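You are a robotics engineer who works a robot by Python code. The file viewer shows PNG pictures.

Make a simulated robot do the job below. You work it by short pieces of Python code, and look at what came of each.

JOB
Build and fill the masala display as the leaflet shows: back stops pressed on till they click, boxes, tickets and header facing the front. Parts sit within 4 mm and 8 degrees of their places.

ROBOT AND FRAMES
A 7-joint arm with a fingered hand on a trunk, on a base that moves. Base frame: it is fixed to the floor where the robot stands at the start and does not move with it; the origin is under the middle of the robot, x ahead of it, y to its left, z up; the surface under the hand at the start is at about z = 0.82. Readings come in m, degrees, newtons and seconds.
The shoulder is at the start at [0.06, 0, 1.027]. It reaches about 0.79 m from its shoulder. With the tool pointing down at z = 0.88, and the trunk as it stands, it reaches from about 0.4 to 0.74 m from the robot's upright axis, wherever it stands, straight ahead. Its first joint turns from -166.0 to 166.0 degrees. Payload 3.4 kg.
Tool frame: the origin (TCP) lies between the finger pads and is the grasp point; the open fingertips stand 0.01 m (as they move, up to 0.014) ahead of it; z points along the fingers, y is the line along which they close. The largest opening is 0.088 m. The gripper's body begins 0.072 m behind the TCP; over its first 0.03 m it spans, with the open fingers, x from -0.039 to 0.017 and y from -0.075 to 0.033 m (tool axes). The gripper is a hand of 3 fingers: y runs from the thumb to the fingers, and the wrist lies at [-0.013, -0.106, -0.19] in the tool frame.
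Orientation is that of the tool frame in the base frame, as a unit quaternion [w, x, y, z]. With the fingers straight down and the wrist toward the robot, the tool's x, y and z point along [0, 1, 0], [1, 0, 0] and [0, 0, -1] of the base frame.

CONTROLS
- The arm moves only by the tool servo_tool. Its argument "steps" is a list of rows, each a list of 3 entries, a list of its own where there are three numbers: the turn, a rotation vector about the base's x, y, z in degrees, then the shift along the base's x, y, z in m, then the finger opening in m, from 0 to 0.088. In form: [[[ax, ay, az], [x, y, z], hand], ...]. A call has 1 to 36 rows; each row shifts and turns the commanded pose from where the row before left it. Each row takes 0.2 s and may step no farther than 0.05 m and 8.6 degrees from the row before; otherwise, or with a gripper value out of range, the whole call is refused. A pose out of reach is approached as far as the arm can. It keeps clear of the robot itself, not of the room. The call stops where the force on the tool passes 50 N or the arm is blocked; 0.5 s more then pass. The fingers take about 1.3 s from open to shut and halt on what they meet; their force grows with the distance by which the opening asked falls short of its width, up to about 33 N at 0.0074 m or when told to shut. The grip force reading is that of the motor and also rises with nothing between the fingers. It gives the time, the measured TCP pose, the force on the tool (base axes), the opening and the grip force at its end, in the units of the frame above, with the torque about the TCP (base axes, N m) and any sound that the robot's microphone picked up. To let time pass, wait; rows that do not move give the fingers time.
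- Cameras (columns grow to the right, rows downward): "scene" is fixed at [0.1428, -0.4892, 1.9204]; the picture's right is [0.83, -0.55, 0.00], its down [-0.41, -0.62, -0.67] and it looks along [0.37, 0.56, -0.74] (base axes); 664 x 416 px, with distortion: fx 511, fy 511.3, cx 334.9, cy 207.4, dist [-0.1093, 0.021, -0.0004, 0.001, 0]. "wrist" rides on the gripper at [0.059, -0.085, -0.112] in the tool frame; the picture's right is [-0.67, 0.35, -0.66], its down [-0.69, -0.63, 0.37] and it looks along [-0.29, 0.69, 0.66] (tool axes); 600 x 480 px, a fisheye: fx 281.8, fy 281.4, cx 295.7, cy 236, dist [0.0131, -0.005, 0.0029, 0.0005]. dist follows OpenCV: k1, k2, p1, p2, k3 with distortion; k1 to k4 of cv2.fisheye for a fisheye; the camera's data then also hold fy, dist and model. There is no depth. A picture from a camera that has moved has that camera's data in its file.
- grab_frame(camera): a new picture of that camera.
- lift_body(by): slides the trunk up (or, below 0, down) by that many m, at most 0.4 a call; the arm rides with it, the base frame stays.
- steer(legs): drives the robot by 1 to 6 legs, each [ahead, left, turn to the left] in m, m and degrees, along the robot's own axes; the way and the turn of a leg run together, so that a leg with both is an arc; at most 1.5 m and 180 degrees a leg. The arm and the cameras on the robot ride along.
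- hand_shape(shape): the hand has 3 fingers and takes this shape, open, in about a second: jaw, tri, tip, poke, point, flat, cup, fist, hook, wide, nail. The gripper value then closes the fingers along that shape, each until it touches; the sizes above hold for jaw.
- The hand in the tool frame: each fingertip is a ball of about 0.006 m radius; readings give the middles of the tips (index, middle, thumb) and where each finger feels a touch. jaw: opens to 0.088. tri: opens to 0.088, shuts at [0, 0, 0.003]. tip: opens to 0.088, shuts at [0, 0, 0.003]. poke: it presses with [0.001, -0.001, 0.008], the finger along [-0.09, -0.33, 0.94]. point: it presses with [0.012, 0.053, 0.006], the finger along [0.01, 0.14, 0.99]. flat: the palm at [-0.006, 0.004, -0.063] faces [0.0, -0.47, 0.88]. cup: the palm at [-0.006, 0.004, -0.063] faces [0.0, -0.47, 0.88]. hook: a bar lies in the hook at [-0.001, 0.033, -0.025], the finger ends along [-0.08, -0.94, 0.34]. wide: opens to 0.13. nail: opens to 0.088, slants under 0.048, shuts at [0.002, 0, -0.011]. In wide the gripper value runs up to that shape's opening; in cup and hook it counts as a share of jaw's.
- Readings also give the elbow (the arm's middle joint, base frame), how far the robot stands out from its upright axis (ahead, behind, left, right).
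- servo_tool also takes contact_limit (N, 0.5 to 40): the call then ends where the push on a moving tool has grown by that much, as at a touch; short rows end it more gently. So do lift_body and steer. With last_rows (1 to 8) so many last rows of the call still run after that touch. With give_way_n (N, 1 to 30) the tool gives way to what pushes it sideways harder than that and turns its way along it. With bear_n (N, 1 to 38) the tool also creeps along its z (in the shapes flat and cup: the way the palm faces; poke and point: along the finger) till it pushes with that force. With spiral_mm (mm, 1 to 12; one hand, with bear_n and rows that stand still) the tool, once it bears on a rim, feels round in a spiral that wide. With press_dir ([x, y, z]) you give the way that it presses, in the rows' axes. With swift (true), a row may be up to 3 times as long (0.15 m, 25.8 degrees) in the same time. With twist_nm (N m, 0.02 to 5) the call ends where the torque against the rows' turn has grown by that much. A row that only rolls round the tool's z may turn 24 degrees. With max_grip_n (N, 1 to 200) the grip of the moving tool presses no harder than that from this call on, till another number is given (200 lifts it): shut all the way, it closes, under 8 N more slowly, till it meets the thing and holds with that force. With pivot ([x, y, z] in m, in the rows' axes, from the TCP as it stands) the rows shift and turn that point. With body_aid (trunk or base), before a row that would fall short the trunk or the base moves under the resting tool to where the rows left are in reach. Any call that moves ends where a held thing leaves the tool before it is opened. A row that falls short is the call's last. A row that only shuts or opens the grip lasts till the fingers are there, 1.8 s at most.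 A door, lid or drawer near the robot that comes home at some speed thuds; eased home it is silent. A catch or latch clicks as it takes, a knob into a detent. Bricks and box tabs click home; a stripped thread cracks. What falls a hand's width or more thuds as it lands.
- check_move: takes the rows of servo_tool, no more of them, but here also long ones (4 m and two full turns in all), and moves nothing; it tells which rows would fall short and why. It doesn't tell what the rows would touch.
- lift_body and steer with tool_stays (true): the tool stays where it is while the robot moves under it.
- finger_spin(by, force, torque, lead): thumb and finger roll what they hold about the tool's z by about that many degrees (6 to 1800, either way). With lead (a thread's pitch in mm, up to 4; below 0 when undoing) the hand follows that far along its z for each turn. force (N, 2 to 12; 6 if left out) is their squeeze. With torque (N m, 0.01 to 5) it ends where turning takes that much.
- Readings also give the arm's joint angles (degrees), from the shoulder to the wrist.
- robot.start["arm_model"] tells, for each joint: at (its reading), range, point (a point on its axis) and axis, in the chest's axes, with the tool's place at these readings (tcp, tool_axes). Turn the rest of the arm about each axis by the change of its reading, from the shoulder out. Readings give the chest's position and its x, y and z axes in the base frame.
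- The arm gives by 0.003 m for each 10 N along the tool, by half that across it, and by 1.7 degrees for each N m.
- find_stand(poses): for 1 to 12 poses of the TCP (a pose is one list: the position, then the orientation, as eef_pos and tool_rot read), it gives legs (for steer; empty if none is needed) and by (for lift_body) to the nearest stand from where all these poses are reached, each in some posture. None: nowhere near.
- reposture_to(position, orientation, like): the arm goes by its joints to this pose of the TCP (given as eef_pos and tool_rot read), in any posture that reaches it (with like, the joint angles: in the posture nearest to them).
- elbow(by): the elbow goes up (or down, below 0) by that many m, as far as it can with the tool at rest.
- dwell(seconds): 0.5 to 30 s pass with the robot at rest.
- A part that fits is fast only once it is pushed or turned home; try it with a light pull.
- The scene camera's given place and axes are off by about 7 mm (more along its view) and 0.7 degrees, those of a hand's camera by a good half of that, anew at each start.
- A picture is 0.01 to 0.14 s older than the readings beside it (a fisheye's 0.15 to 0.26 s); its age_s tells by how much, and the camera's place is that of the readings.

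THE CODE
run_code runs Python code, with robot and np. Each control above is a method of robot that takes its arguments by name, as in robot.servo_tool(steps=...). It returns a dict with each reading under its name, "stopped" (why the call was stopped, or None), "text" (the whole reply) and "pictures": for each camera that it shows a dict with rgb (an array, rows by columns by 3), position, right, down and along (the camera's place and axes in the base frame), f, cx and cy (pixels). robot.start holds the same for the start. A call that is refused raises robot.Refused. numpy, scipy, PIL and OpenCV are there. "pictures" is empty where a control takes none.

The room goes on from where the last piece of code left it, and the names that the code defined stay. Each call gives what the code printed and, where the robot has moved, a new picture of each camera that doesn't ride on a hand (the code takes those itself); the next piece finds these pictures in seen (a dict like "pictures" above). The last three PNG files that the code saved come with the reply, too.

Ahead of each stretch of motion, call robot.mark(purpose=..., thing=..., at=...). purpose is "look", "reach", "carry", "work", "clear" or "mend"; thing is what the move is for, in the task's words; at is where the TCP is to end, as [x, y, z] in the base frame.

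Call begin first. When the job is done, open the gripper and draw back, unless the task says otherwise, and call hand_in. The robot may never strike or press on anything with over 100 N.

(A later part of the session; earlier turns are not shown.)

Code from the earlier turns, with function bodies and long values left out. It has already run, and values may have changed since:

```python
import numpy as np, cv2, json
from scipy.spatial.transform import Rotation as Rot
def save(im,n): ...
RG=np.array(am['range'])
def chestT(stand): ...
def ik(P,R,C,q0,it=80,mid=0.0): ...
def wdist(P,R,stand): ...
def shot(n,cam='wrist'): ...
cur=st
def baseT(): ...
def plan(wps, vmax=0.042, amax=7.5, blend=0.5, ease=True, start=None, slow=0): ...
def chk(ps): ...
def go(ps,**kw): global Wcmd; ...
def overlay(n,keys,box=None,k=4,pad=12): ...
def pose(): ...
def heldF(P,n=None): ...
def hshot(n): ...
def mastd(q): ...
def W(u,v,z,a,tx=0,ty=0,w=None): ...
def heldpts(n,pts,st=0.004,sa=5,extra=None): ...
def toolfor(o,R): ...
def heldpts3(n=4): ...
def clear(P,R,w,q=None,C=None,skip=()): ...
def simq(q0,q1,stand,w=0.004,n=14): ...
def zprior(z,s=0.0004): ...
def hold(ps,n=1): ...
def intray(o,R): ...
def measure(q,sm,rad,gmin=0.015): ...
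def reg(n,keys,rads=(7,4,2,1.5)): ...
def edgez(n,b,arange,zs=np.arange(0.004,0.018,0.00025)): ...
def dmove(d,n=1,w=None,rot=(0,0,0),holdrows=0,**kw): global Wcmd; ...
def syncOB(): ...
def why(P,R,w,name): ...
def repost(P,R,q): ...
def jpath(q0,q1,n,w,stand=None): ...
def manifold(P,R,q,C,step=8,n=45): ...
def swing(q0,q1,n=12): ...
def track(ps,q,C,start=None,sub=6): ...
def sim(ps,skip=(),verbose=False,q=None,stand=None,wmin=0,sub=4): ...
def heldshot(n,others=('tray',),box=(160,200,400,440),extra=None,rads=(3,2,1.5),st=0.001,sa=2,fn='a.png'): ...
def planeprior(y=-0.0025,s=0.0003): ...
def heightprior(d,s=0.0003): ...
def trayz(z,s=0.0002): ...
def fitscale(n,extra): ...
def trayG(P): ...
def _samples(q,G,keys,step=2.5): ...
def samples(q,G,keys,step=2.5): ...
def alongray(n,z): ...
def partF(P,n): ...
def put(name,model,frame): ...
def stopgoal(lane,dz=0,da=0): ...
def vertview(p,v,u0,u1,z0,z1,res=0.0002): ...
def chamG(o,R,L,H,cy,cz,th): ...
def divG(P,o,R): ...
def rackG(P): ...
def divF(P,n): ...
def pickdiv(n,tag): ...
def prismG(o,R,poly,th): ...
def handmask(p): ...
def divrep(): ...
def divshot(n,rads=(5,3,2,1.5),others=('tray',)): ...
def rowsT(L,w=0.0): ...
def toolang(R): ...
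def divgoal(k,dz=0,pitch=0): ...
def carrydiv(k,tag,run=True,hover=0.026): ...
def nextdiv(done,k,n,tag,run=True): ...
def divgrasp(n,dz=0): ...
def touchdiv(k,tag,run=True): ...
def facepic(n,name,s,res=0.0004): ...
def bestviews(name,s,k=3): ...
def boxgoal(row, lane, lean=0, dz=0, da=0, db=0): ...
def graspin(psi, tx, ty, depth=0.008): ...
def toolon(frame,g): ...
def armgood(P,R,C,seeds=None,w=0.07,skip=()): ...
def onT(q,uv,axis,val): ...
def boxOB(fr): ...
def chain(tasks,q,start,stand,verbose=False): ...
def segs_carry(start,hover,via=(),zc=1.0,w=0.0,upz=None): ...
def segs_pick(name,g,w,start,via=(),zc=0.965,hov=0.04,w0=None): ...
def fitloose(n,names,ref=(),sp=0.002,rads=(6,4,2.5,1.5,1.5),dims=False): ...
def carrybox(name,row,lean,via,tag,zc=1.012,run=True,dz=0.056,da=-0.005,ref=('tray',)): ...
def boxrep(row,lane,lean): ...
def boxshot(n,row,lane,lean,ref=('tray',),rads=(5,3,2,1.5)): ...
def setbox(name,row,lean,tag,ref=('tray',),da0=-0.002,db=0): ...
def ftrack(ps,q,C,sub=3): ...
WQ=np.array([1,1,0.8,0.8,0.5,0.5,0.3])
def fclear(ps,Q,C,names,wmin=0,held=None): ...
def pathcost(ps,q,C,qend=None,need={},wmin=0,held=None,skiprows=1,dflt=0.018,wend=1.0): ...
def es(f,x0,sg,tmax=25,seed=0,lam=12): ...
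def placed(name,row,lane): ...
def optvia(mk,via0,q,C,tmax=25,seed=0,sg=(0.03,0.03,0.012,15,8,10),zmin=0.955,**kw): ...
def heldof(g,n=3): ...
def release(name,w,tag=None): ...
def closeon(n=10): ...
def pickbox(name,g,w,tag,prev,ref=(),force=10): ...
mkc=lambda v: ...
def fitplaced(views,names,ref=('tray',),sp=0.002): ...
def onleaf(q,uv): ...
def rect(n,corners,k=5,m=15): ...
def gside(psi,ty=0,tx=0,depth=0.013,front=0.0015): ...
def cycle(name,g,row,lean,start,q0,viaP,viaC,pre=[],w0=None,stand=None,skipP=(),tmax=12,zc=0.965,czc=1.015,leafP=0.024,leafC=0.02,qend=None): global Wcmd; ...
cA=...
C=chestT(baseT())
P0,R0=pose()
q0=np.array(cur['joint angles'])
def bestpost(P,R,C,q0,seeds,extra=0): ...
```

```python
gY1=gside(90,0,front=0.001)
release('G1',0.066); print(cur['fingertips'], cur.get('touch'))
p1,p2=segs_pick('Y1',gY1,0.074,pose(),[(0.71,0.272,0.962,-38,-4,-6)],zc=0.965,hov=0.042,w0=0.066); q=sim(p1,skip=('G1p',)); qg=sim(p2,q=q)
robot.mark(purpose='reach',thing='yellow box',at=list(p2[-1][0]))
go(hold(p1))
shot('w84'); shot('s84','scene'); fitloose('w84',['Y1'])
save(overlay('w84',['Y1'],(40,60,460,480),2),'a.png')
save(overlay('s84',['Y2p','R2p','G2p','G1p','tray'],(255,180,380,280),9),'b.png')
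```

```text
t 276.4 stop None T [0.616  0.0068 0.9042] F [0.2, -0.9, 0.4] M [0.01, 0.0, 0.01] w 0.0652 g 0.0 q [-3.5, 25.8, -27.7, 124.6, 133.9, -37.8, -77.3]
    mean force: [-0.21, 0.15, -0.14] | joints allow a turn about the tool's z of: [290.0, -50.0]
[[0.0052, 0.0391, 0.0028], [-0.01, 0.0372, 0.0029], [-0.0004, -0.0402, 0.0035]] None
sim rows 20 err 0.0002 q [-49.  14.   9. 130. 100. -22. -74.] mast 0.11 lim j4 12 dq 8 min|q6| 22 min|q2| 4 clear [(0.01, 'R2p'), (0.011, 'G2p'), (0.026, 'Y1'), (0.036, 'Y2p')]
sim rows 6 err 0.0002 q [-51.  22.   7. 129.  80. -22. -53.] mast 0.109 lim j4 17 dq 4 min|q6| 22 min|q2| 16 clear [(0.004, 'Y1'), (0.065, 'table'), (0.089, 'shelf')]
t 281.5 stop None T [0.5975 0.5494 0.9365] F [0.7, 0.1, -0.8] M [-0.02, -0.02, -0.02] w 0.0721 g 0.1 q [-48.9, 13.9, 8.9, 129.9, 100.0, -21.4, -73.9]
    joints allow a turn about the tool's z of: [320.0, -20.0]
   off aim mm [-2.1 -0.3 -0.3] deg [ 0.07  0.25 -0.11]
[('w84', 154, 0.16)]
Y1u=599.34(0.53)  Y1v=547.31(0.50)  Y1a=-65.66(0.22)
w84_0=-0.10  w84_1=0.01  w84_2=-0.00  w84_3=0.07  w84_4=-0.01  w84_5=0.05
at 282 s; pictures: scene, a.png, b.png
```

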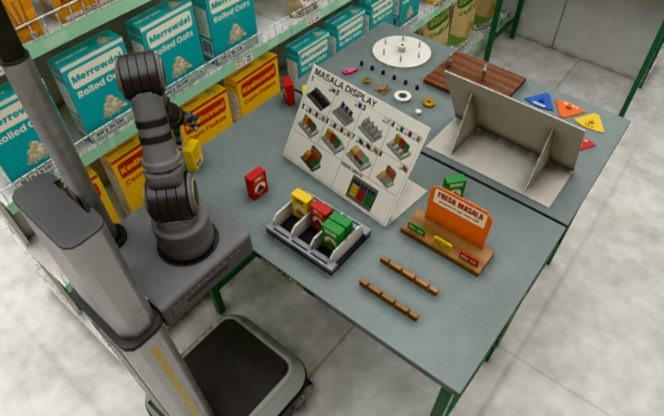

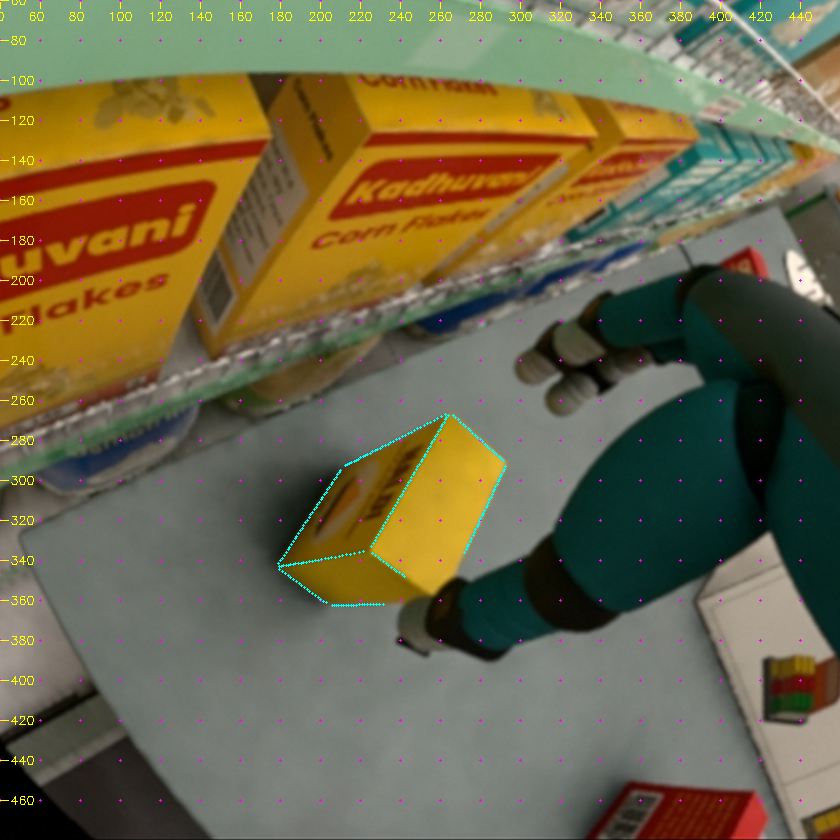

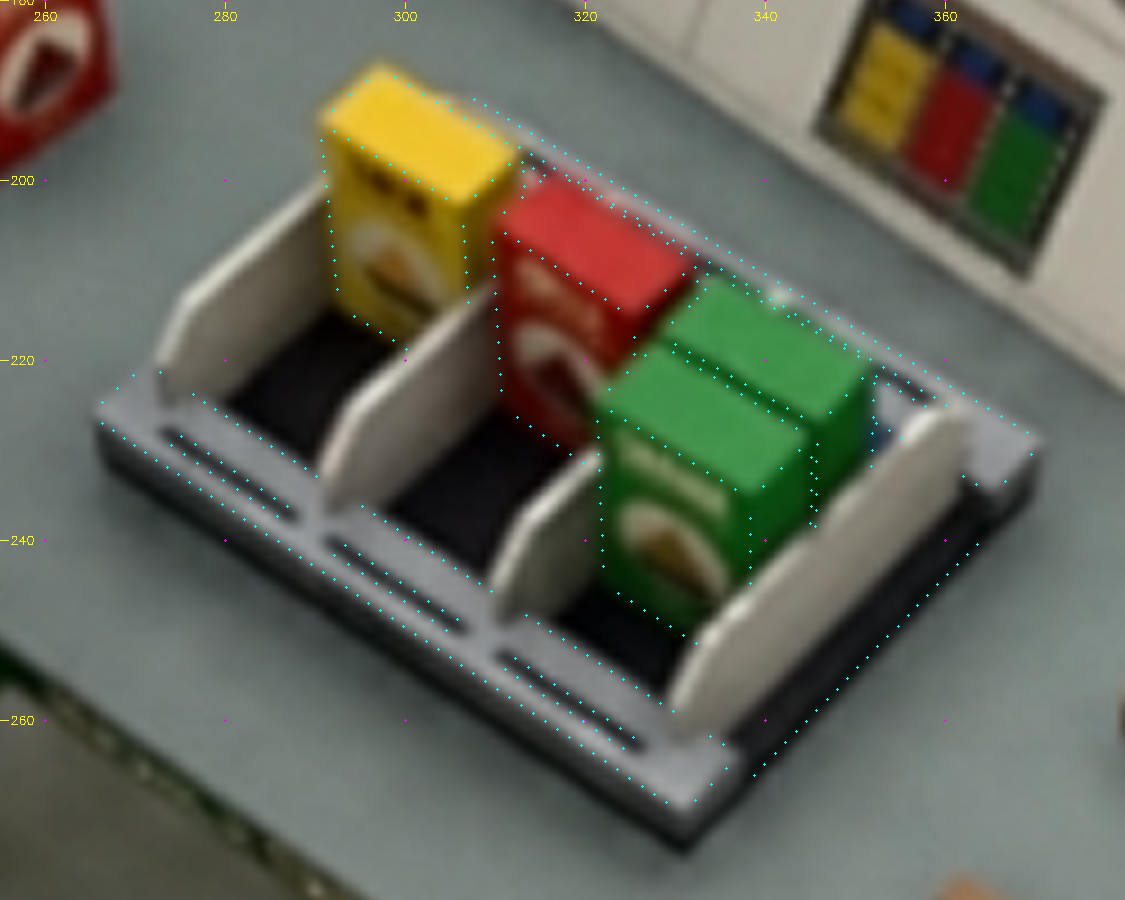

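```python
print(pickbox('Y1',gY1,0.074,'w85','w84'))
C=chestT(baseT()); Pg,Rg=pose()
up=plan([(np.r_[Pg[:2],0.985],Rg,0.0)],start=(Pg,Rg),vmax=0.025); qu=sim(up)
Ph,Rh=toolfor(*boxgoal(1,1,0,dz=0.100,da=-0.008))
L=bestpost(Ph,Rh,C,qu,[(35,20,0,120,43,70,-160)])
qh,e=ik(Ph,Rh,C,[5,12,-35,120,35,81,-144]); print(np.round(qh)); simq(qu,qh,baseT(),w=0.055,n=10)
hv=toolfor(*boxgoal(1,1,0,dz=0.056,da=-0.005)); pl=toolfor(*boxgoal(1,1,0))
dn=plan([(hv[0],hv[1],0.)],vmax=0.016,start=(Ph,Rh)); q=sim(dn,q=qh,wmin=0.055); sim(plan([(pl[0],pl[1],0.)],vmax=0.016,start=hv),q=q,wmin=0.066)
```

```text
sim rows 6 err 0.0001 q [-51.  22.   7. 129.  79. -22. -52.] mast 0.11 lim j4 17 dq 4 min|q6| 21 min|q2| 15 clear [(0.004, 'Y1'), (0.065, 'table'), (0.088, 'shelf')]
t 283.6 stop None T [0.6003 0.5502 0.8959] F [-0.1, 0.0, -0.8] M [0.01, 0.02, -0.02] w 0.0721 g 0.1 q [-50.1, 21.9, 7.0, 129.4, 79.3, -21.2, -53.3]
    joints allow a turn about the tool's z of: [320.0, -240.0]
   off aim mm [ 1.7 -0.1  1.1] deg [0.07 0.25 0.  ]
[('w85a', 137, 0.25)]
w85a_0=-0.17  w85a_1=-0.01  w85a_2=-0.00  w85a_3=0.64  w85a_4=-0.50  w85a_5=1.25
TCP off plan in box frame [1.  1.3 2.1]
t 285.0 stop None T [0.6003 0.5503 0.8955] F [-0.2, -0.8, 0.2] M [0.01, 0.0, -0.03] w 0.0516 g 9.2 q [-50.1, 22.1, 7.1, 129.3, 79.1, -21.2, -53.1]
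    mean force: [0.03, 0.13, -0.03] | touch: [[0.0051, 0.0262, 0.0026], [-0.0093, 0.0266, 0.0033], [-0.0005, -0.0291, 0.0039]] | joints allow a turn about the tool's z of: [320.0, -240.0]
[[0.0043, 0.0311, 0.0033], [-0.0093, 0.0311, 0.0032], [0.0003, -0.0324, 0.0027]]
[('w85b', 159, 0.22)]
Hx=-2.49(0.14)  Hy=-1.68(0.16)  Hz=75.51(0.31)  Hxa=-0.67(0.29)  Hya=0.24(0.10)  Hza=-0.54(0.19)
held origin T [0.5994 0.5468 0.8209] rot(T) [-66.2    0.23  -0.67]
TCP in held frame [-2.9  1.1 75.5]
True
sim rows 5 err 0.0002 q [-45.   7.  13. 128. 122. -25. -97.] mast 0.11 lim j4 18 dq 13 min|q6| 21 min|q2| 7 clear [(0.014, 'H-table'), (0.08, 'table'), (0.089, 'shelf'), (0.109, 'H-shelf')]
[   4.   11.  -34.  120.   35.   80. -145.]
[0.6   0.55  0.985] tilt 0 0.11 [(0.089, 'H-table'), (0.089, 'shelf'), (0.109, 'H-shelf'), (0.155, 'table')]
[0.656 0.536 0.996] tilt 5 0.114 [(0.098, 'H-table'), (0.112, 'shelf'), (0.119, 'H-shelf'), (0.164, 'table')]
[0.701 0.508 1.005] tilt 10 0.114 [(0.106, 'H-table'), (0.135, 'shelf'), (0.144, 'H-shelf'), (0.163, 'H-R1')]
[0.734 0.469 1.011] tilt 13 0.114 [(0.111, 'H-table'), (0.128, 'H-leaf'), (0.144, 'H-R1'), (0.156, 'R1')]
[0.752 0.421 1.012] tilt 15 0.114 [(0.085, 'H-leaf'), (0.112, 'H-table'), (0.12, 'H-R1'), (0.133, 'R1')]
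[0.754 0.366 1.009] tilt 16 0.114 [(0.061, 'H-leaf'), (0.095, 'H-R1'), (0.108, 'leaf'), (0.11, 'H-table')]
[0.74  0.308 1.005] tilt 15 0.114 [(0.065, 'H-leaf'), (0.082, 'H-R1'), (0.107, 'H-table'), (0.112, 'R1')]
[0.71  0.248 1.001] tilt 12 0.114 [(0.064, 'H-R1'), (0.069, 'H-Y2p'), (0.073, 'H-d4'), (0.073, 'H-p3')]
[0.664 0.192 1.   ] tilt 7 0.114 [(0.009, 'H-Y2p'), (0.026, 'H-p3'), (0.058, 'H-d4'), (0.059, 'H-R2p')]
[0.605 0.143 1.007] tilt 1 0.114 [(0.019, 'H-Y2p'), (0.022, 'H-R2p'), (0.052, 'H-p2'), (0.052, 'H-p3')]
sim rows 4 err 0.0001 q [   5.   18.  -33.  121.   39.   75. -151.] mast 0.114 lim j7 21 dq 3 min|q6| 75 min|q2| 12 clear [(0.008, 'H-Y2p'), (0.014, 'H-R2p'), (0.022, 'H-d3'), (0.022, 'H-d4')]
sim rows 5 err 0.0001 q [   8.   29.  -30.  121.   46.   70. -159.] mast 0.114 lim j7 13 dq 3 min|q6| 70 min|q2| 20 clear [(0.001, 'H-tray'), (0.003, 'H-Y2p'), (0.003, 'H-d3'), (0.003, 'H-d4')]
at 285 s; pictures: scene, a.png
```

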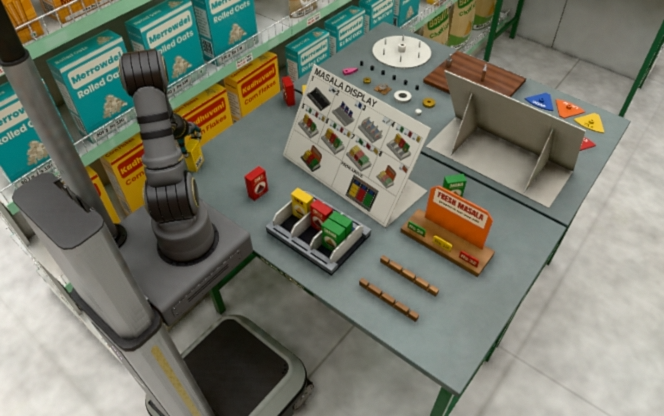

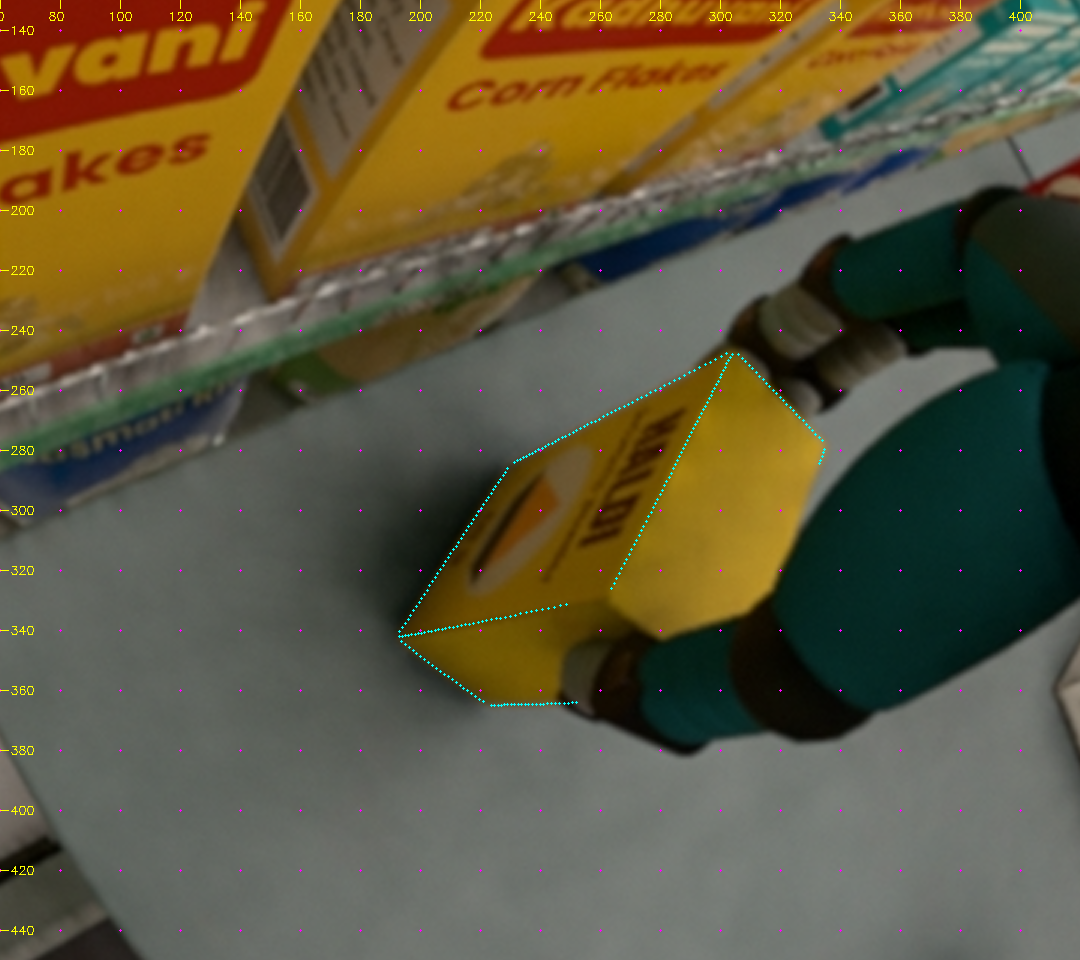

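```python
up=plan([(np.r_[Pg[:2],0.995],Rg,0.0)],start=(Pg,Rg),vmax=0.025); qu=sim(up)
Ph,Rh=toolfor(*boxgoal(1,1,0,dz=0.116,da=-0.008)); qh,e=ik(Ph,Rh,C,[8,12,-30,120,35,81,-144]); print(np.round(qh),swing(qu,qh,40))
robot.mark(purpose='carry',thing='yellow box',at=list(pl[0]))
go(up)
repost(Ph,Rh,qh)
dn=plan([(hv[0],hv[1],0.)],vmax=0.016); sim(dn,wmin=0.055)
if np.linalg.norm(pose()[0]-Ph)<0.006:
    go(hold(dn,2)); e=boxshot('w86',1,1,0,('tray','R2p','Y2p'))
```

```text
sim rows 6 err 0.0002 q [ -45.    5.   14.  128.  125.  -25. -101.] mast 0.11 lim j4 17 dq 11 min|q6| 21 min|q2| 5 clear [(0.012, 'H-table'), (0.078, 'table'), (0.089, 'shelf'), (0.109, 'H-shelf')]
[   7.    8.  -30.  119.   33.   82. -142.] (array([0.6  , 0.143, 0.995]), array([0.762, 0.55 , 1.033]), (0.026, 'H-Y2p'))
t 286.8 stop None T [0.6003 0.5494 0.9929] F [-0.3, 0.3, 0.1] M [0.02, 0.01, -0.02] w 0.0503 g 9.5 q [-43.6, 5.0, 13.6, 127.8, 125.5, -24.6, -101.6]
    touch: [[0.0051, 0.0264, 0.0026], [-0.0089, 0.0271, 0.0031], [-0.0002, -0.0291, 0.0033]] | joints allow a turn about the tool's z of: [320.0, -10.0]
   off aim mm [ 0.1 -0.6 -2.1] deg [0.22 0.09 0.08]
Traceback (most recent call last):
  File "code159", line 5, in <module>
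    repost(Ph,Rh,qh)
    ~~~~~~^^^^^^^^^^
  File "code42", line 3, in repost
    return reading(robot.reposture_to(position=[float(x) for x in P],orientation=[float(x) for x in qR(R)],like=[float(x) for x in q]))
                   ~~~~~~~~~~~~~~~~~~^^^^^^^^^^^^^^^^^^^^^^^^^^^^^^^^^^^^^^^^^^^^^^^^^^^^^^^^^^^^^^^^^^^^^^^^^^^^^^^^^^^^^^^^^^^^^^^^^
Refused: it found no way there; nothing moved
at 287 s; pictures: scene
```

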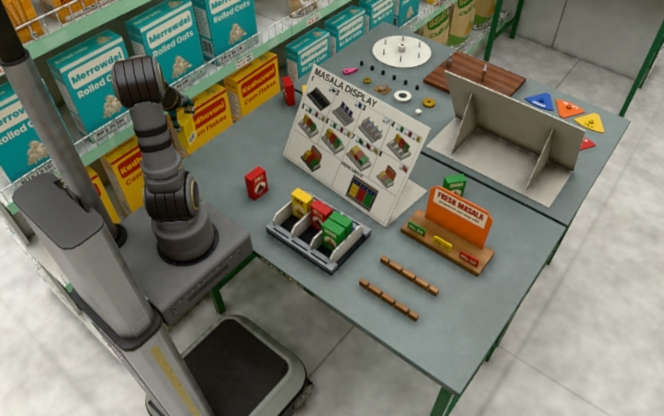

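```python
q0=np.array(cur['joint angles']); C=chestT(baseT())
ps=jpath(q0,qh,16,0.0)[1:]
q=sim(ps,verbose=True,wmin=0.055)
```

```text
[0.637 0.542 1.003] [ -41.    5.   11.  127.  120.  -18. -104.] 0.0 [(0.106, 'H-table'), (0.107, 'shelf')]
[0.668 0.532 1.011] [ -38.    5.    8.  127.  114.  -11. -107.] 0.0001 [(0.113, 'H-table'), (0.115, 'shelf')]
[0.695 0.518 1.019] [ -35.    6.    5.  126.  109.   -5. -110.] 0.0001 [(0.119, 'H-table'), (0.127, 'shelf')]
[0.717 0.5   1.025] [ -32.    6.    2.  126.  105.    2. -114.] 0.0002 [(0.124, 'H-table'), (0.143, 'shelf')]
[0.736 0.479 1.029] [ -28.    6.    0.  125.   97.    9. -115.] 0.0001 [(0.129, 'H-table'), (0.141, 'H-leaf')]
[0.749 0.455 1.032] [ -24.    6.   -3.  124.   91.   15. -117.] 0.0 [(0.114, 'H-leaf'), (0.131, 'H-table')]
[0.758 0.428 1.033] [ -21.    6.   -5.  124.   85.   22. -119.] 0.0 [(0.091, 'H-leaf'), (0.133, 'H-table')]
[0.761 0.398 1.033] [ -18.    7.   -8.  123.   79.   28. -122.] 0.0 [(0.075, 'H-leaf'), (0.124, 'H-R1')]
[0.76  0.367 1.031] [ -15.    7.  -11.  123.   74.   35. -124.] 0.0 [(0.066, 'H-leaf'), (0.112, 'H-R1')]
[0.753 0.334 1.028] [ -12.    7.  -14.  122.   68.   42. -127.] 0.0 [(0.065, 'H-leaf'), (0.103, 'H-R1')]
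[0.741 0.301 1.024] [  -9.    7.  -17.  122.   62.   48. -129.] 0.0 [(0.073, 'H-leaf'), (0.094, 'H-R1')]
[0.723 0.267 1.021] [  -6.    7.  -20.  121.   56.   55. -132.] 0.0 [(0.084, 'H-R1'), (0.087, 'H-leaf')]
[0.701 0.233 1.019] [  -3.    8.  -22.  120.   50.   62. -134.] 0.0 [(0.059, 'H-Y2p'), (0.068, 'H-p3')]
[0.673 0.201 1.018] [   0.    8.  -25.  120.   45.   68. -137.] 0.0 [(0.027, 'H-Y2p'), (0.043, 'H-p3')]
[0.641 0.171 1.019] [   3.    8.  -28.  119.   39.   75. -139.] 0.0 [(0.027, 'H-Y2p'), (0.046, 'H-R2p')]
[0.605 0.143 1.023] [   6.    8.  -31.  119.   33.   82. -142.] 0.0 [(0.033, 'H-Y2p'), (0.035, 'H-R2p')]
sim rows 16 err 0.0002 q [   6.    8.  -31.  119.   33.   82. -142.] mast 0.113 lim j4 20 dq 8 min|q6| 0 min|q2| 5 clear [(0.027, 'H-Y2p'), (0.035, 'H-R2p'), (0.043, 'H-p3'), (0.06, 'H-p2')]
at 287 s; pictures: none, as the robot has not moved
```

```python
def jwps(q0,q1,n,w,stand=None,start=None,end=None):
    L=jpath(np.array(q0,float),np.array(q1,float),n,w,stand); out=[]
    Ps,Rs=start or L[0][:2]; Pe,Re=end or L[-1][:2]
    d0=Ps-L[0][0]; d1=Pe-L[-1][0]; r0=Rot.from_matrix(Rs@L[0][1].T).as_rotvec(); r1=Rot.from_matrix(Re@L[-1][1].T).as_rotvec()
    for i,(P,R,_) in enumerate(L):
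        f=i/n; out.append((P+d0*(1-f)+d1*f,Rot.from_rotvec(r0*(1-f)+r1*f).as_matrix()@R,w))
    return out[1:]
ps=plan(jwps(q0,qh,12,0.0,start=pose(),end=(Ph,Rh))+[(hv[0],hv[1],0.)],vmax=0.034,amax=6.5,blend=0.4)
q=sim(ps,wmin=0.055); chk(ps)
robot.mark(purpose='carry',thing='yellow box',at=list(pl[0]))
go(hold(ps,2)); e=boxshot('w86',1,1,0,('tray','R2p','Y2p'))
```

```text
sim rows 20 err 0.0003 q [   6.   18.  -32.  121.   39.   75. -151.] mast 0.112 lim j4 19 dq 8 min|q6| 1 min|q2| 5 clear [(0.008, 'H-Y2p'), (0.014, 'H-R2p'), (0.022, 'H-d3'), (0.022, 'H-d4')]
check: every row is in reach
fingertips at the last pose, as now bent (base frame): [[0.521, 0.349, 0.96], [0.534, 0.355, 0.96], [0.546, 0.291, 0.959]]
t 292.4 stop None T [0.6081 0.1423 0.9627] F [-0.4, -0.5, -1.0] M [0.02, -0.01, -0.03] w 0.0502 g 10.0 q [18.3, 17.1, -18.7, 120.1, 36.1, 73.5, -148.1]
    mean force: [-0.04, -0.01, -0.65] | touch: [[0.0054, 0.0268, 0.0036], [-0.0086, 0.0268, 0.0032], [-0.001, -0.0288, 0.0031]] | joints allow a turn about the tool's z of: [60.0, -130.0]
   off aim mm [-0.  -0.8 -0.2] deg [0.31 0.08 0.07]
[('w86', 566, 0.13)]
w86_0=-0.06  w86_1=-0.13  w86_2=-0.07  w86_3=0.67  w86_4=-1.60  w86_5=-0.55
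[('w86', 159, 0.32)]
Hx=-1.15(0.14)  Hy=-1.48(0.18)  Hz=74.99(0.34)  Hxa=-0.46(0.29)  Hya=0.89(0.12)  Hza=-0.91(0.18)
held origin T [0.6101 0.1432 0.8882] rot(T) [-0.37  0.6   0.49]
off goal mm [-6.   1.2 56.9] top [-5.1  0.5 56.9] ypr [-0.39  0.6   0.49]
at 292 s; pictures: scene, a.png
```

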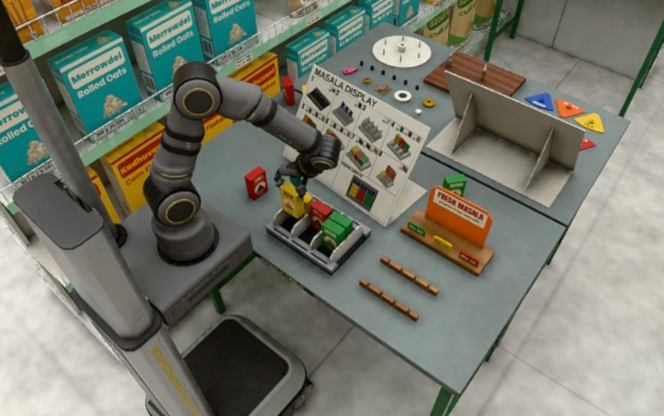

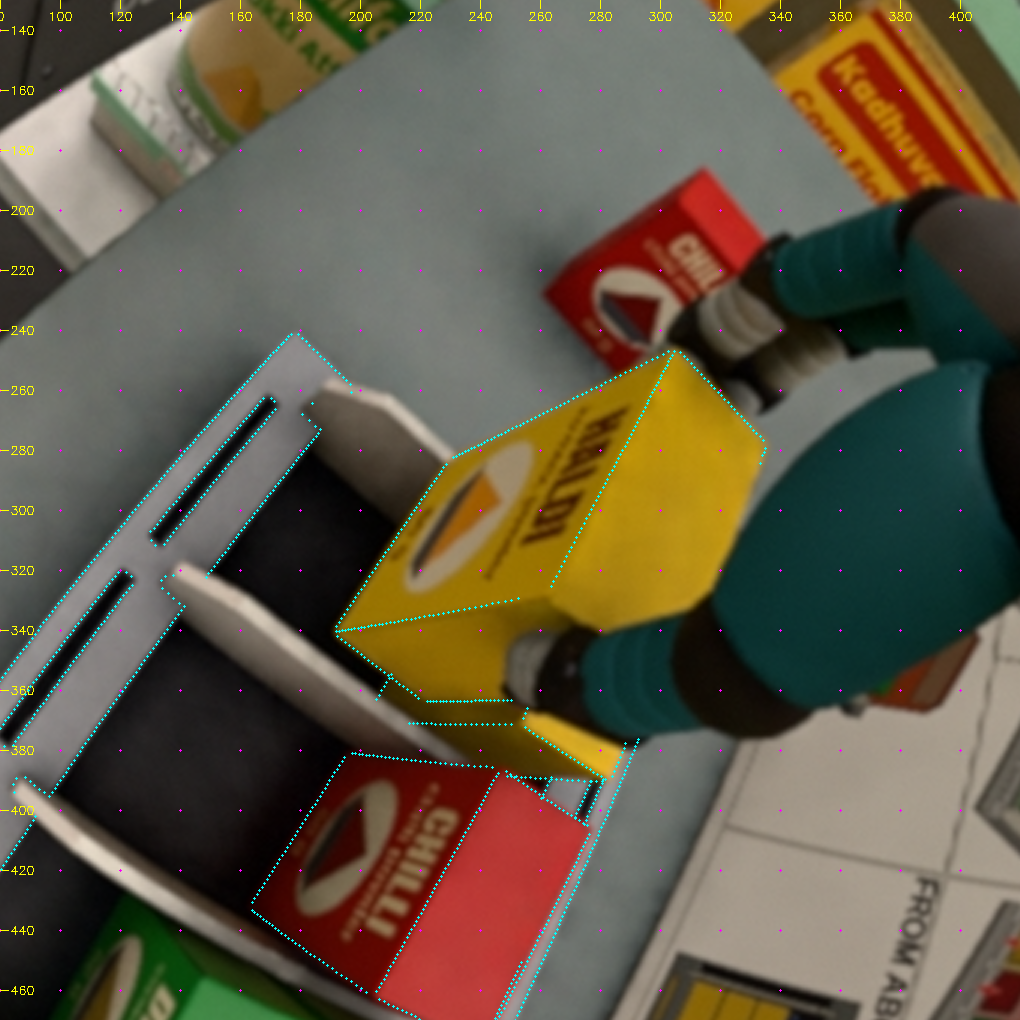

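```python
e=setbox('Y1',1,0,'w87',ref=('tray','R2p'),db=0.0005)
```

```text
sim rows 11 err 0.0 q [  19.   25.  -17.  121.   40.   66. -155.] mast 0.114 lim j7 17 dq 1 min|q6| 66 min|q2| 17 clear [(0.003, 'H-Y2p'), (0.003, 'H-d4'), (0.004, 'H-d3'), (0.004, 'H-tray')]
t 295.8 stop stopped in row 15: the force on the tool changed by as much as was asked; the commanded pose now lies on the row's line, as far along as the tool got T [0.6135 0.1429 0.9064] F [0.6, 0.3, 0.5] M [-0.03, 0.0, -0.03] w 0.0502 g 9.6 q [19.9, 26.4, -16.3, 119.9, 40.3, 66.4, -154.7]
    touch: [[0.0048, 0.0264, 0.003], [-0.0092, 0.0267, 0.0034], [0.0, -0.029, 0.0027]] | joints allow a turn about the tool's z of: [60.0, -130.0] | stopped in row 15: the force on the tool changed by as much as was asked; the commanded pose now lies on the row's line, as far along as the tool got
   off aim mm [-0.2 -0.7  2.1] deg [0.11 0.33 0.15]
[('w87', 536, 0.19)]
w87_0=0.06  w87_1=0.01  w87_2=-0.04  w87_3=-1.35  w87_4=0.14  w87_5=-1.08
[('w87', 118, 0.2)]
Hx=-0.78(0.21)  Hy=-2.00(0.55)  Hz=74.15(0.44)  Hxa=-0.27(0.36)  Hya=0.83(0.10)  Hza=-0.49(0.20)
held origin T [0.6144 0.1431 0.8326] rot(T) [0.54 0.17 0.33]
off goal mm [-1.6  1.1  1.2] top [-1.4  0.6  1.2] ypr [0.52 0.17 0.33]
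at 296 s; pictures: scene, a.png
```

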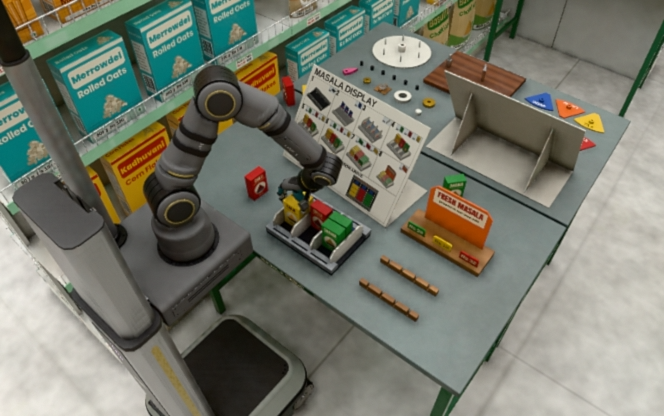

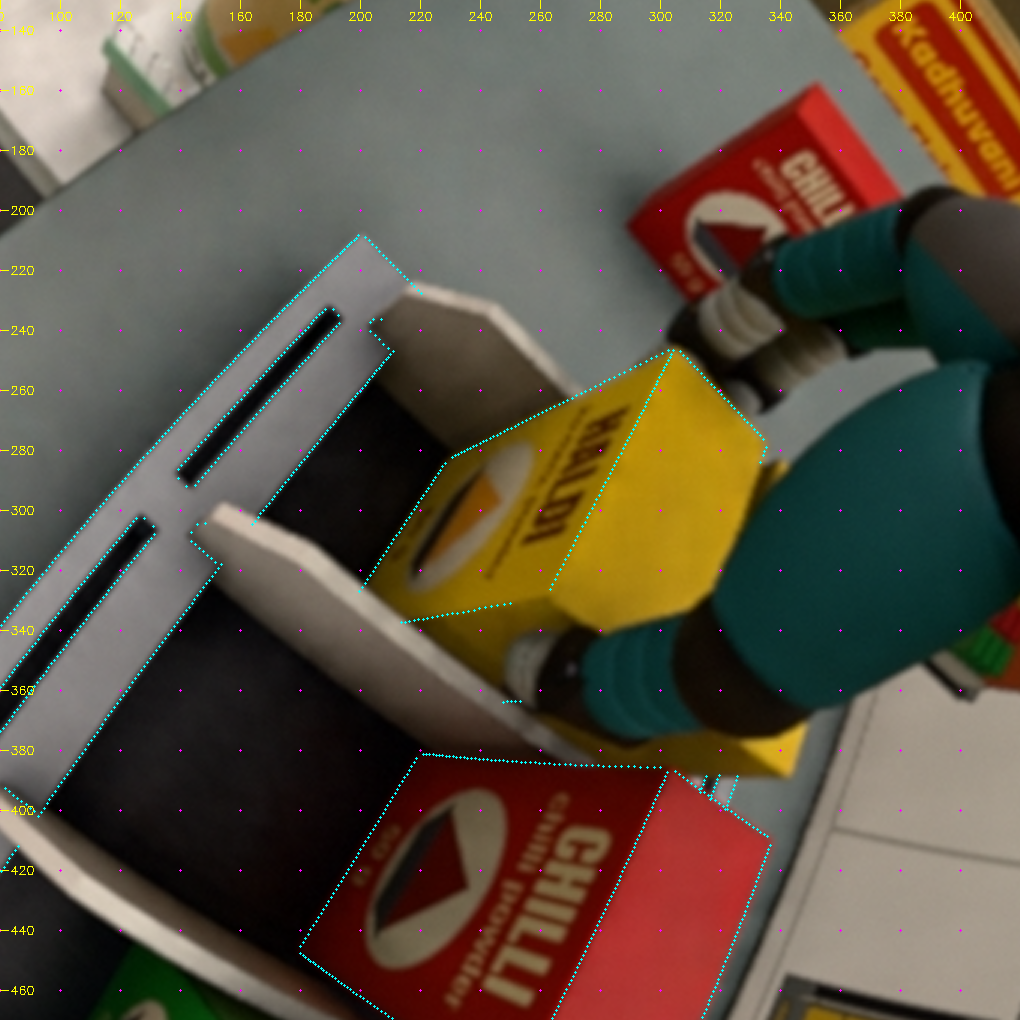

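```python
dmove([0.0024,-0.0003,0.0],n=2,holdrows=1)
e=boxshot('w88',1,1,0,('tray','R2p'))
```

```text
t 296.6 stop None T [0.6157 0.1425 0.9065] F [0.0, 0.2, 1.4] M [-0.02, 0.0, -0.03] w 0.0506 g 9.9 q [19.9, 26.8, -16.2, 119.3, 40.4, 66.6, -154.4]
    touch: [[0.0041, 0.0272, 0.0041], [-0.0091, 0.026, 0.0027], [-0.0005, -0.0292, 0.0032]] | joints allow a turn about the tool's z of: [60.0, -130.0]
[('w88', 543, 0.18)]
w88_0=0.03  w88_1=-0.03  w88_2=-0.08  w88_3=-1.28  w88_4=-0.00  w88_5=0.03
[('w88', 118, 0.17)]
Hx=-0.31(0.20)  Hy=-2.49(0.50)  Hz=74.19(0.43)  Hxa=-0.79(0.35)  Hya=1.22(0.11)  Hza=-0.46(0.20)
held origin T [0.6158 0.1421 0.8325] rot(T) [ 0.58  0.64 -0.17]
off goal mm [-0.2  0.1  1.2] top [0.7 0.4 1.1] ypr [ 0.56  0.64 -0.17]
at 297 s; pictures: scene, a.png
```

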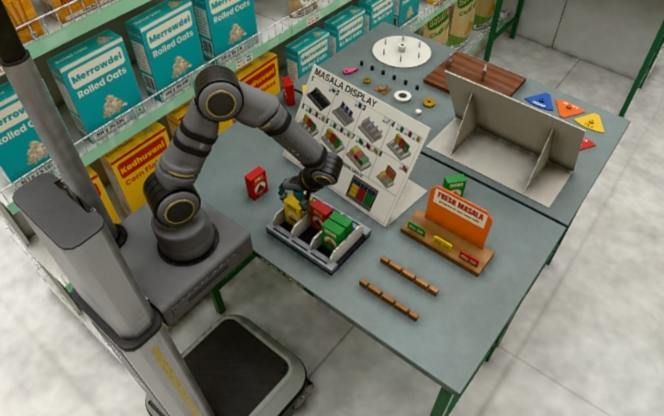

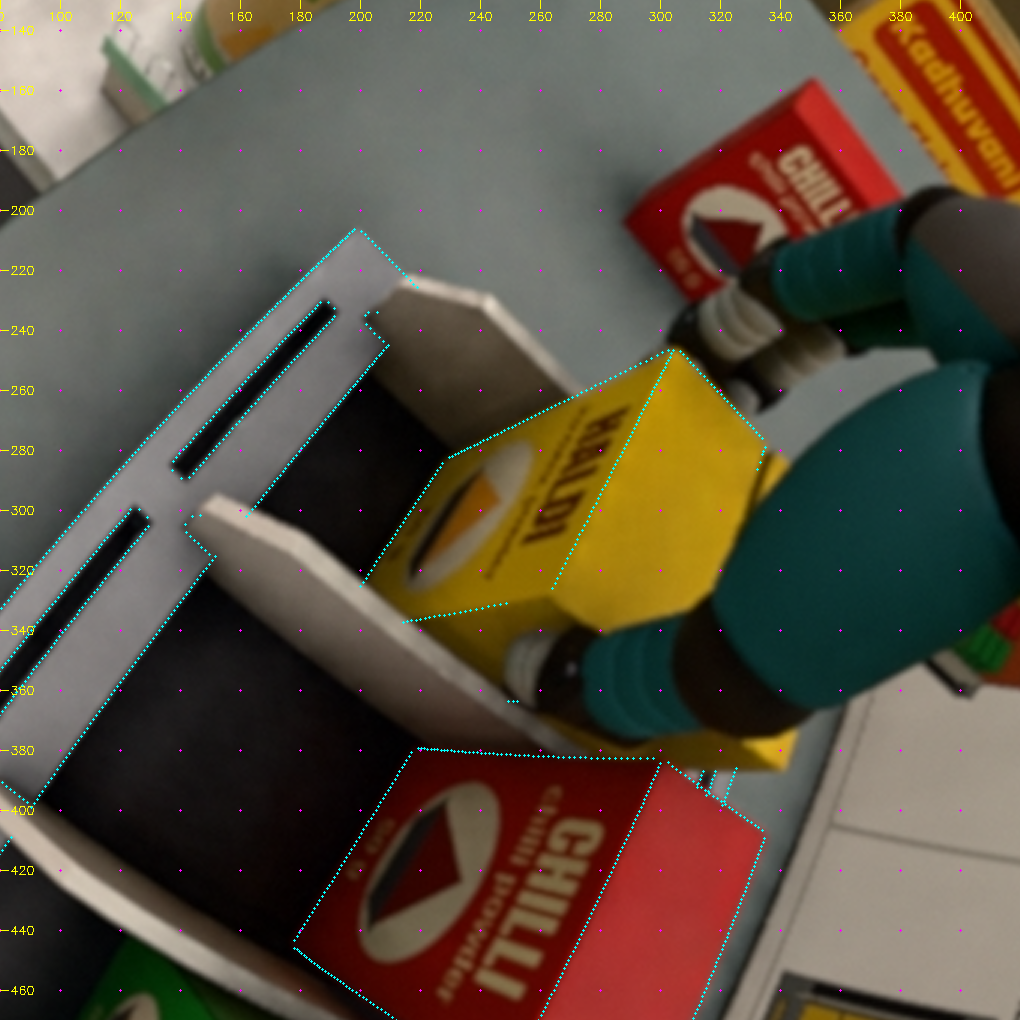

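```python
placed('Y1',1,1)
for tx in (0,5,10):
    for ty in (20,28):
        g=graspin(0,tx,ty,0.009); s='tx %d ty %d |'%(tx,ty)
        for lean in (10,12,14):
            P,R=toolon(boxgoal(1,0,lean,da=0.0005),g); s+=' lean %d d %.3f R2p %.4f G1p %.3f|'%(lean,wdist(P,R,baseT()),why(P,R,0.030,'R2p')[1],why(P,R,0.030,'G1p')[1])
        print(s)
print(why(P,R,0.030,'R2p'))
```

```text
tx 0 ty 20 | lean 10 d 0.270 R2p -0.0000 G1p 0.021| lean 12 d 0.267 R2p 0.0030 G1p 0.021| lean 14 d 0.265 R2p 0.0050 G1p 0.021|
tx 0 ty 28 | lean 10 d 0.294 R2p -0.0020 G1p 0.019| lean 12 d 0.292 R2p 0.0020 G1p 0.019| lean 14 d 0.290 R2p 0.0050 G1p 0.019|
tx 5 ty 20 | lean 10 d 0.263 R2p 0.0000 G1p 0.021| lean 12 d 0.261 R2p 0.0040 G1p 0.021| lean 14 d 0.260 R2p 0.0070 G1p 0.021|
tx 5 ty 28 | lean 10 d 0.286 R2p 0.0000 G1p 0.018| lean 12 d 0.285 R2p 0.0030 G1p 0.019| lean 14 d 0.284 R2p 0.0060 G1p 0.019|
tx 10 ty 20 | lean 10 d 0.257 R2p 0.0020 G1p 0.021| lean 12 d 0.256 R2p 0.0050 G1p 0.021| lean 14 d 0.256 R2p 0.0080 G1p 0.021|
tx 10 ty 28 | lean 10 d 0.280 R2p 0.0010 G1p 0.018| lean 12 d 0.279 R2p 0.0040 G1p 0.018| lean 14 d 0.279 R2p 0.0070 G1p 0.019|
('R2p', np.float64(0.007), array([-0.009,  0.023, -0.003,  0.007]))
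at 297 s; pictures: none, as the robot has not moved
```

```python
C=chestT(baseT()); P0,R0=pose(); q0=np.array(cur['joint angles'])
gR1=graspin(0,5,20,0.009)
cR=cycle('R1',gR1,1,12,(P0,R0),q0,[(0.63,0.23,0.965,88,2,10)],[(0.64,0.2,1.015,45,10,25)],w0=0.066,skipP=('Y1p',),tmax=10,czc=1.018)
```

```text
es 156 63 -> 62 s 0.25
[(0.636, 0.263, 0.961, 88.948, 8.217, 13.576)]
sim rows 9 err 0.0001 q [   2.   26.   -7.  117.   46.   70. -117.] mast 0.114 lim j7 20 dq 7 min|q6| 67 min|q2| 18 clear [(0.01, 'Y2p'), (0.012, 'R2p'), (0.028, 'R1'), (0.043, 'p3')]
sim rows 6 err 0.0 q [   3.   33.   -6.  116.   49.   66. -122.] mast 0.114 lim j4 30 dq 1 min|q6| 66 min|q2| 27 clear [(0.007, 'R1'), (0.068, 'table'), (0.074, 'Y2p')]
es 84 193 -> 193 s 0.26
[(0.635, 0.202, 1.015, 45.0, 10.0, 25.0)]
sim rows 25 err 0.0001 q [  35.   27.  -31.  141.   93.   69. -138.] mast 0.114 lim j4 4 dq 7 min|q6| 62 min|q2| 0 clear [(0.005, 'R2p'), (0.021, 'G1p'), (0.021, 'G2p'), (0.062, 'Y1p')]
TOTAL 254
at 297 s; pictures: none, as the robot has not moved
```

```python
release('Y1',0.066); print(cur['fingertips'], cur.get('touch'))
robot.mark(purpose='reach',thing='red box',at=list(cR['p2'][-1][0]))
go(hold(cR['p1']))
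shot('w89'); shot('s89','scene'); fitloose('w89',['R1'])
save(overlay('w89',['R1'],(40,60,460,480),2),'a.png')
save(overlay('s89',['Y2p','R2p','G2p','G1p','Y1p','tray'],(255,180,380,280),9),'b.png')
```

```text
t 298.0 stop None T [0.6162 0.1427 0.9063] F [-0.1, 0.1, 0.3] M [0.0, 0.02, -0.03] w 0.0668 g 0.0 q [19.9, 26.8, -16.2, 119.2, 40.4, 66.6, -154.5]
    mean force: [0.18, -0.22, 0.18] | joints allow a turn about the tool's z of: [60.0, -130.0]
[[0.0056, 0.0381, 0.0046], [-0.0092, 0.0375, 0.003], [-0.0002, -0.0396, 0.0027]] None
t 300.2 stop None T [0.6371 0.3105 0.9417] F [-1.0, -0.8, 0.1] M [0.02, 0.03, -0.01] w 0.0453 g 0.1 q [3.3, 26.5, -5.3, 115.5, 45.6, 70.4, -116.4]
    joints allow a turn about the tool's z of: [70.0, -130.0]
   off aim mm [ 2.5 -0.6  0.4] deg [ 0.03 -0.07 -0.  ]
[('w89', 100, 0.24)]
R1u=636.75(0.50)  R1v=310.35(0.54)  R1a=87.44(0.36)
w89_0=-0.14  w89_1=-0.05  w89_2=-0.00  w89_3=-0.08  w89_4=0.00  w89_5=1.23
at 300 s; pictures: scene, a.png, b.png
```

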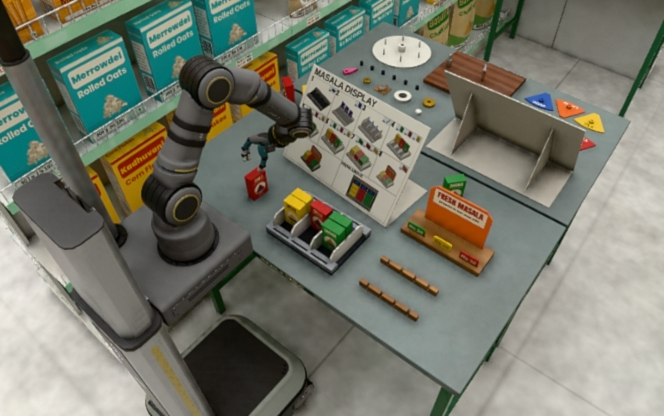

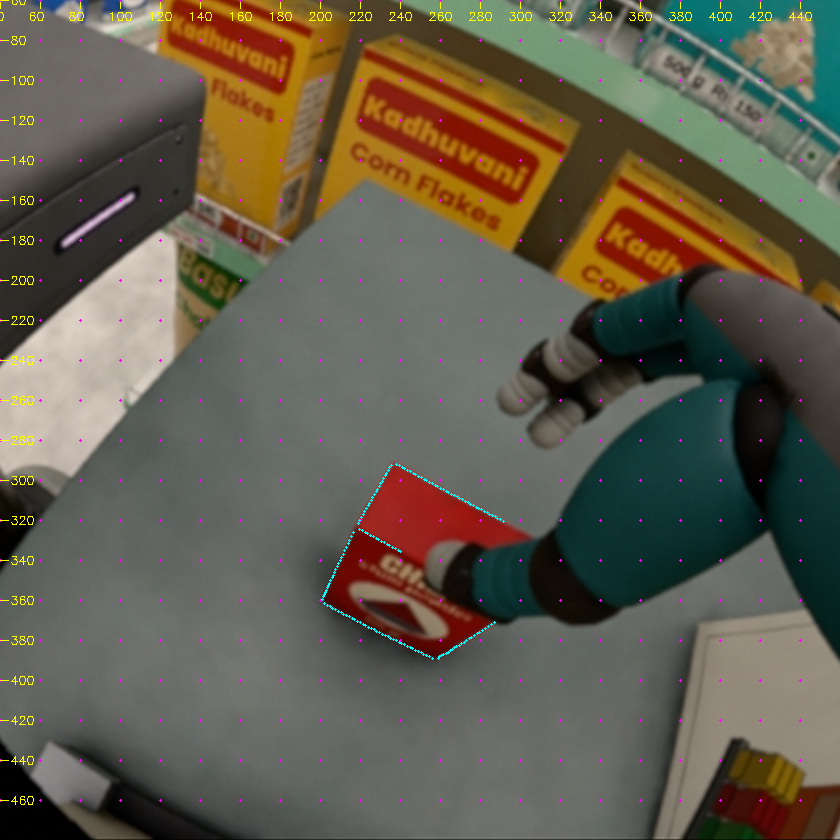

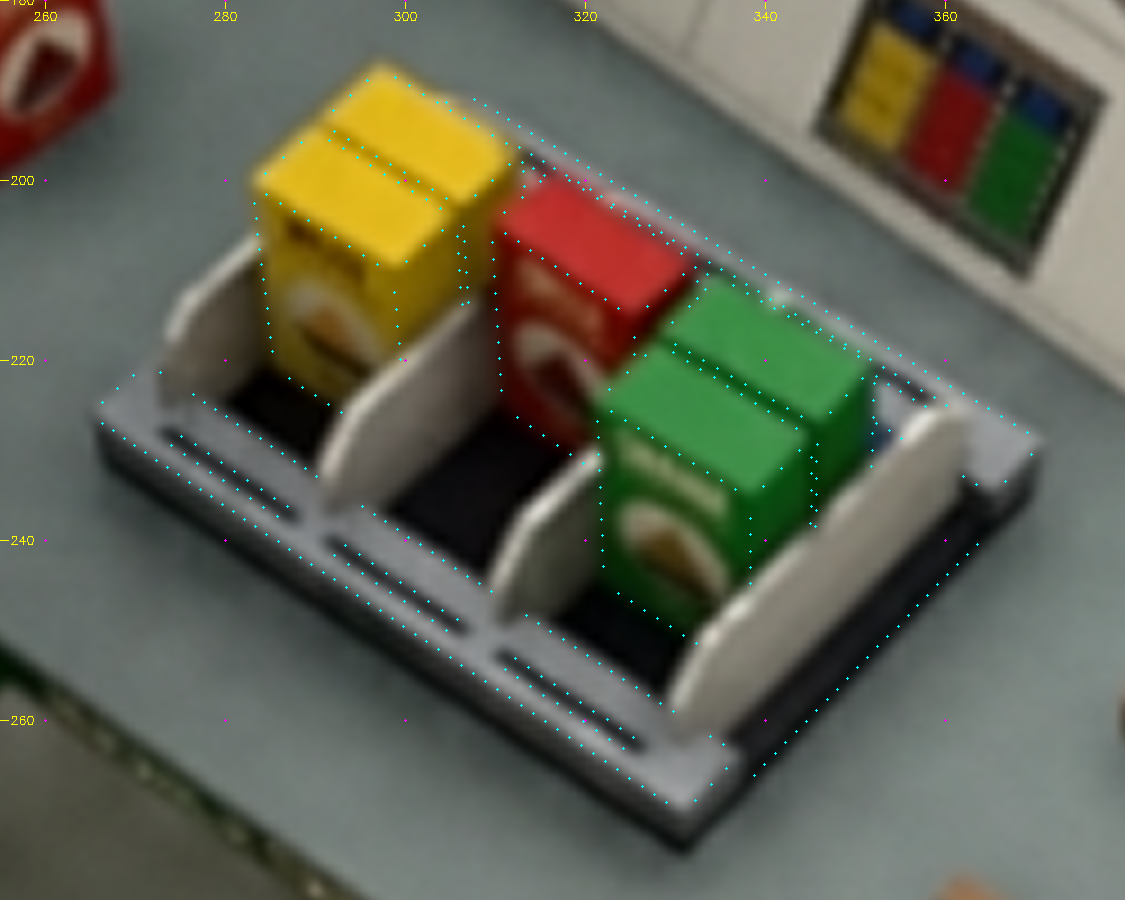

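```python
gR1=graspin(0,4,20,0.0105)
print(pickbox('R1',gR1,0.046,'w90','w89'))
ps=carrybox('R1',1,12,cR['vC'],'w91',zc=1.018,run=False)
```

```text
sim rows 6 err 0.0 q [   3.   33.   -4.  115.   47.   65. -121.] mast 0.114 lim j4 31 dq 1 min|q6| 65 min|q2| 27 clear [(0.007, 'R1'), (0.067, 'table'), (0.076, 'Y2p')]
t 302.5 stop None T [0.6337 0.3115 0.8952] F [-0.1, -0.3, 0.5] M [-0.01, -0.01, 0.0] w 0.0452 g 0.0 q [1.9, 34.0, -6.2, 114.8, 48.1, 65.8, -121.7]
    joints allow a turn about the tool's z of: [70.0, -140.0]
   off aim mm [-2.   0.8 -2.6] deg [ 0.18  0.03 -0.27]
[('w90a', 106, 0.2)]
w90a_0=-0.12  w90a_1=-0.07  w90a_2=0.03  w90a_3=-0.03  w90a_4=1.18  w90a_5=1.64
TCP off plan in box frame [ 0.6  1.1 -0.9]
t 304.3 stop None T [0.6339 0.3116 0.8952] F [-0.2, -0.5, -0.4] M [0.02, 0.06, 0.01] w 0.0232 g 9.9 q [1.9, 34.0, -6.1, 114.8, 48.1, 65.8, -121.7]
    mean force: [0.22, -0.04, 0.19] | touch: [[0.0048, 0.012, 0.0042], [-0.0105, 0.0127, 0.0014], [0.0001, -0.0157, 0.0021]] | joints allow a turn about the tool's z of: [70.0, -140.0]
[[0.0052, 0.0159, 0.0041], [-0.01, 0.0166, 0.0037], [0.0003, -0.0195, 0.0013]]
[('w90b', 124, 0.12)]
Hx=-28.13(0.23)  Hy=-4.39(0.16)  Hz=69.95(0.32)  Hxa=-0.18(0.14)  Hya=-1.49(0.14)  Hza=0.75(0.25)
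held origin T [0.6373 0.3118 0.8215] rot(T) [88.19 -1.48 -0.19]
TCP in held frame [ 1.5  2.1 75.5]
True
sim rows 19 err 0.0001 q [  31.   11.  -35.  143.   80.   62. -122.] mast 0.114 lim j4 4 dq 9 min|q6| 59 min|q2| 0 clear [(0.008, 'H-R2p'), (0.01, 'H-G1p'), (0.01, 'H-Y1p'), (0.012, 'H-G2p')]
sim rows 6 err 0.0001 q [  33.   26.  -31.  141.   93.   66. -135.] mast 0.114 lim j4 4 dq 3 min|q6| 62 min|q2| 12 clear [(0.001, 'H-tray'), (0.003, 'H-R2p'), (0.003, 'H-d2'), (0.003, 'H-d3')]
at 304 s; pictures: scene, a.png
```

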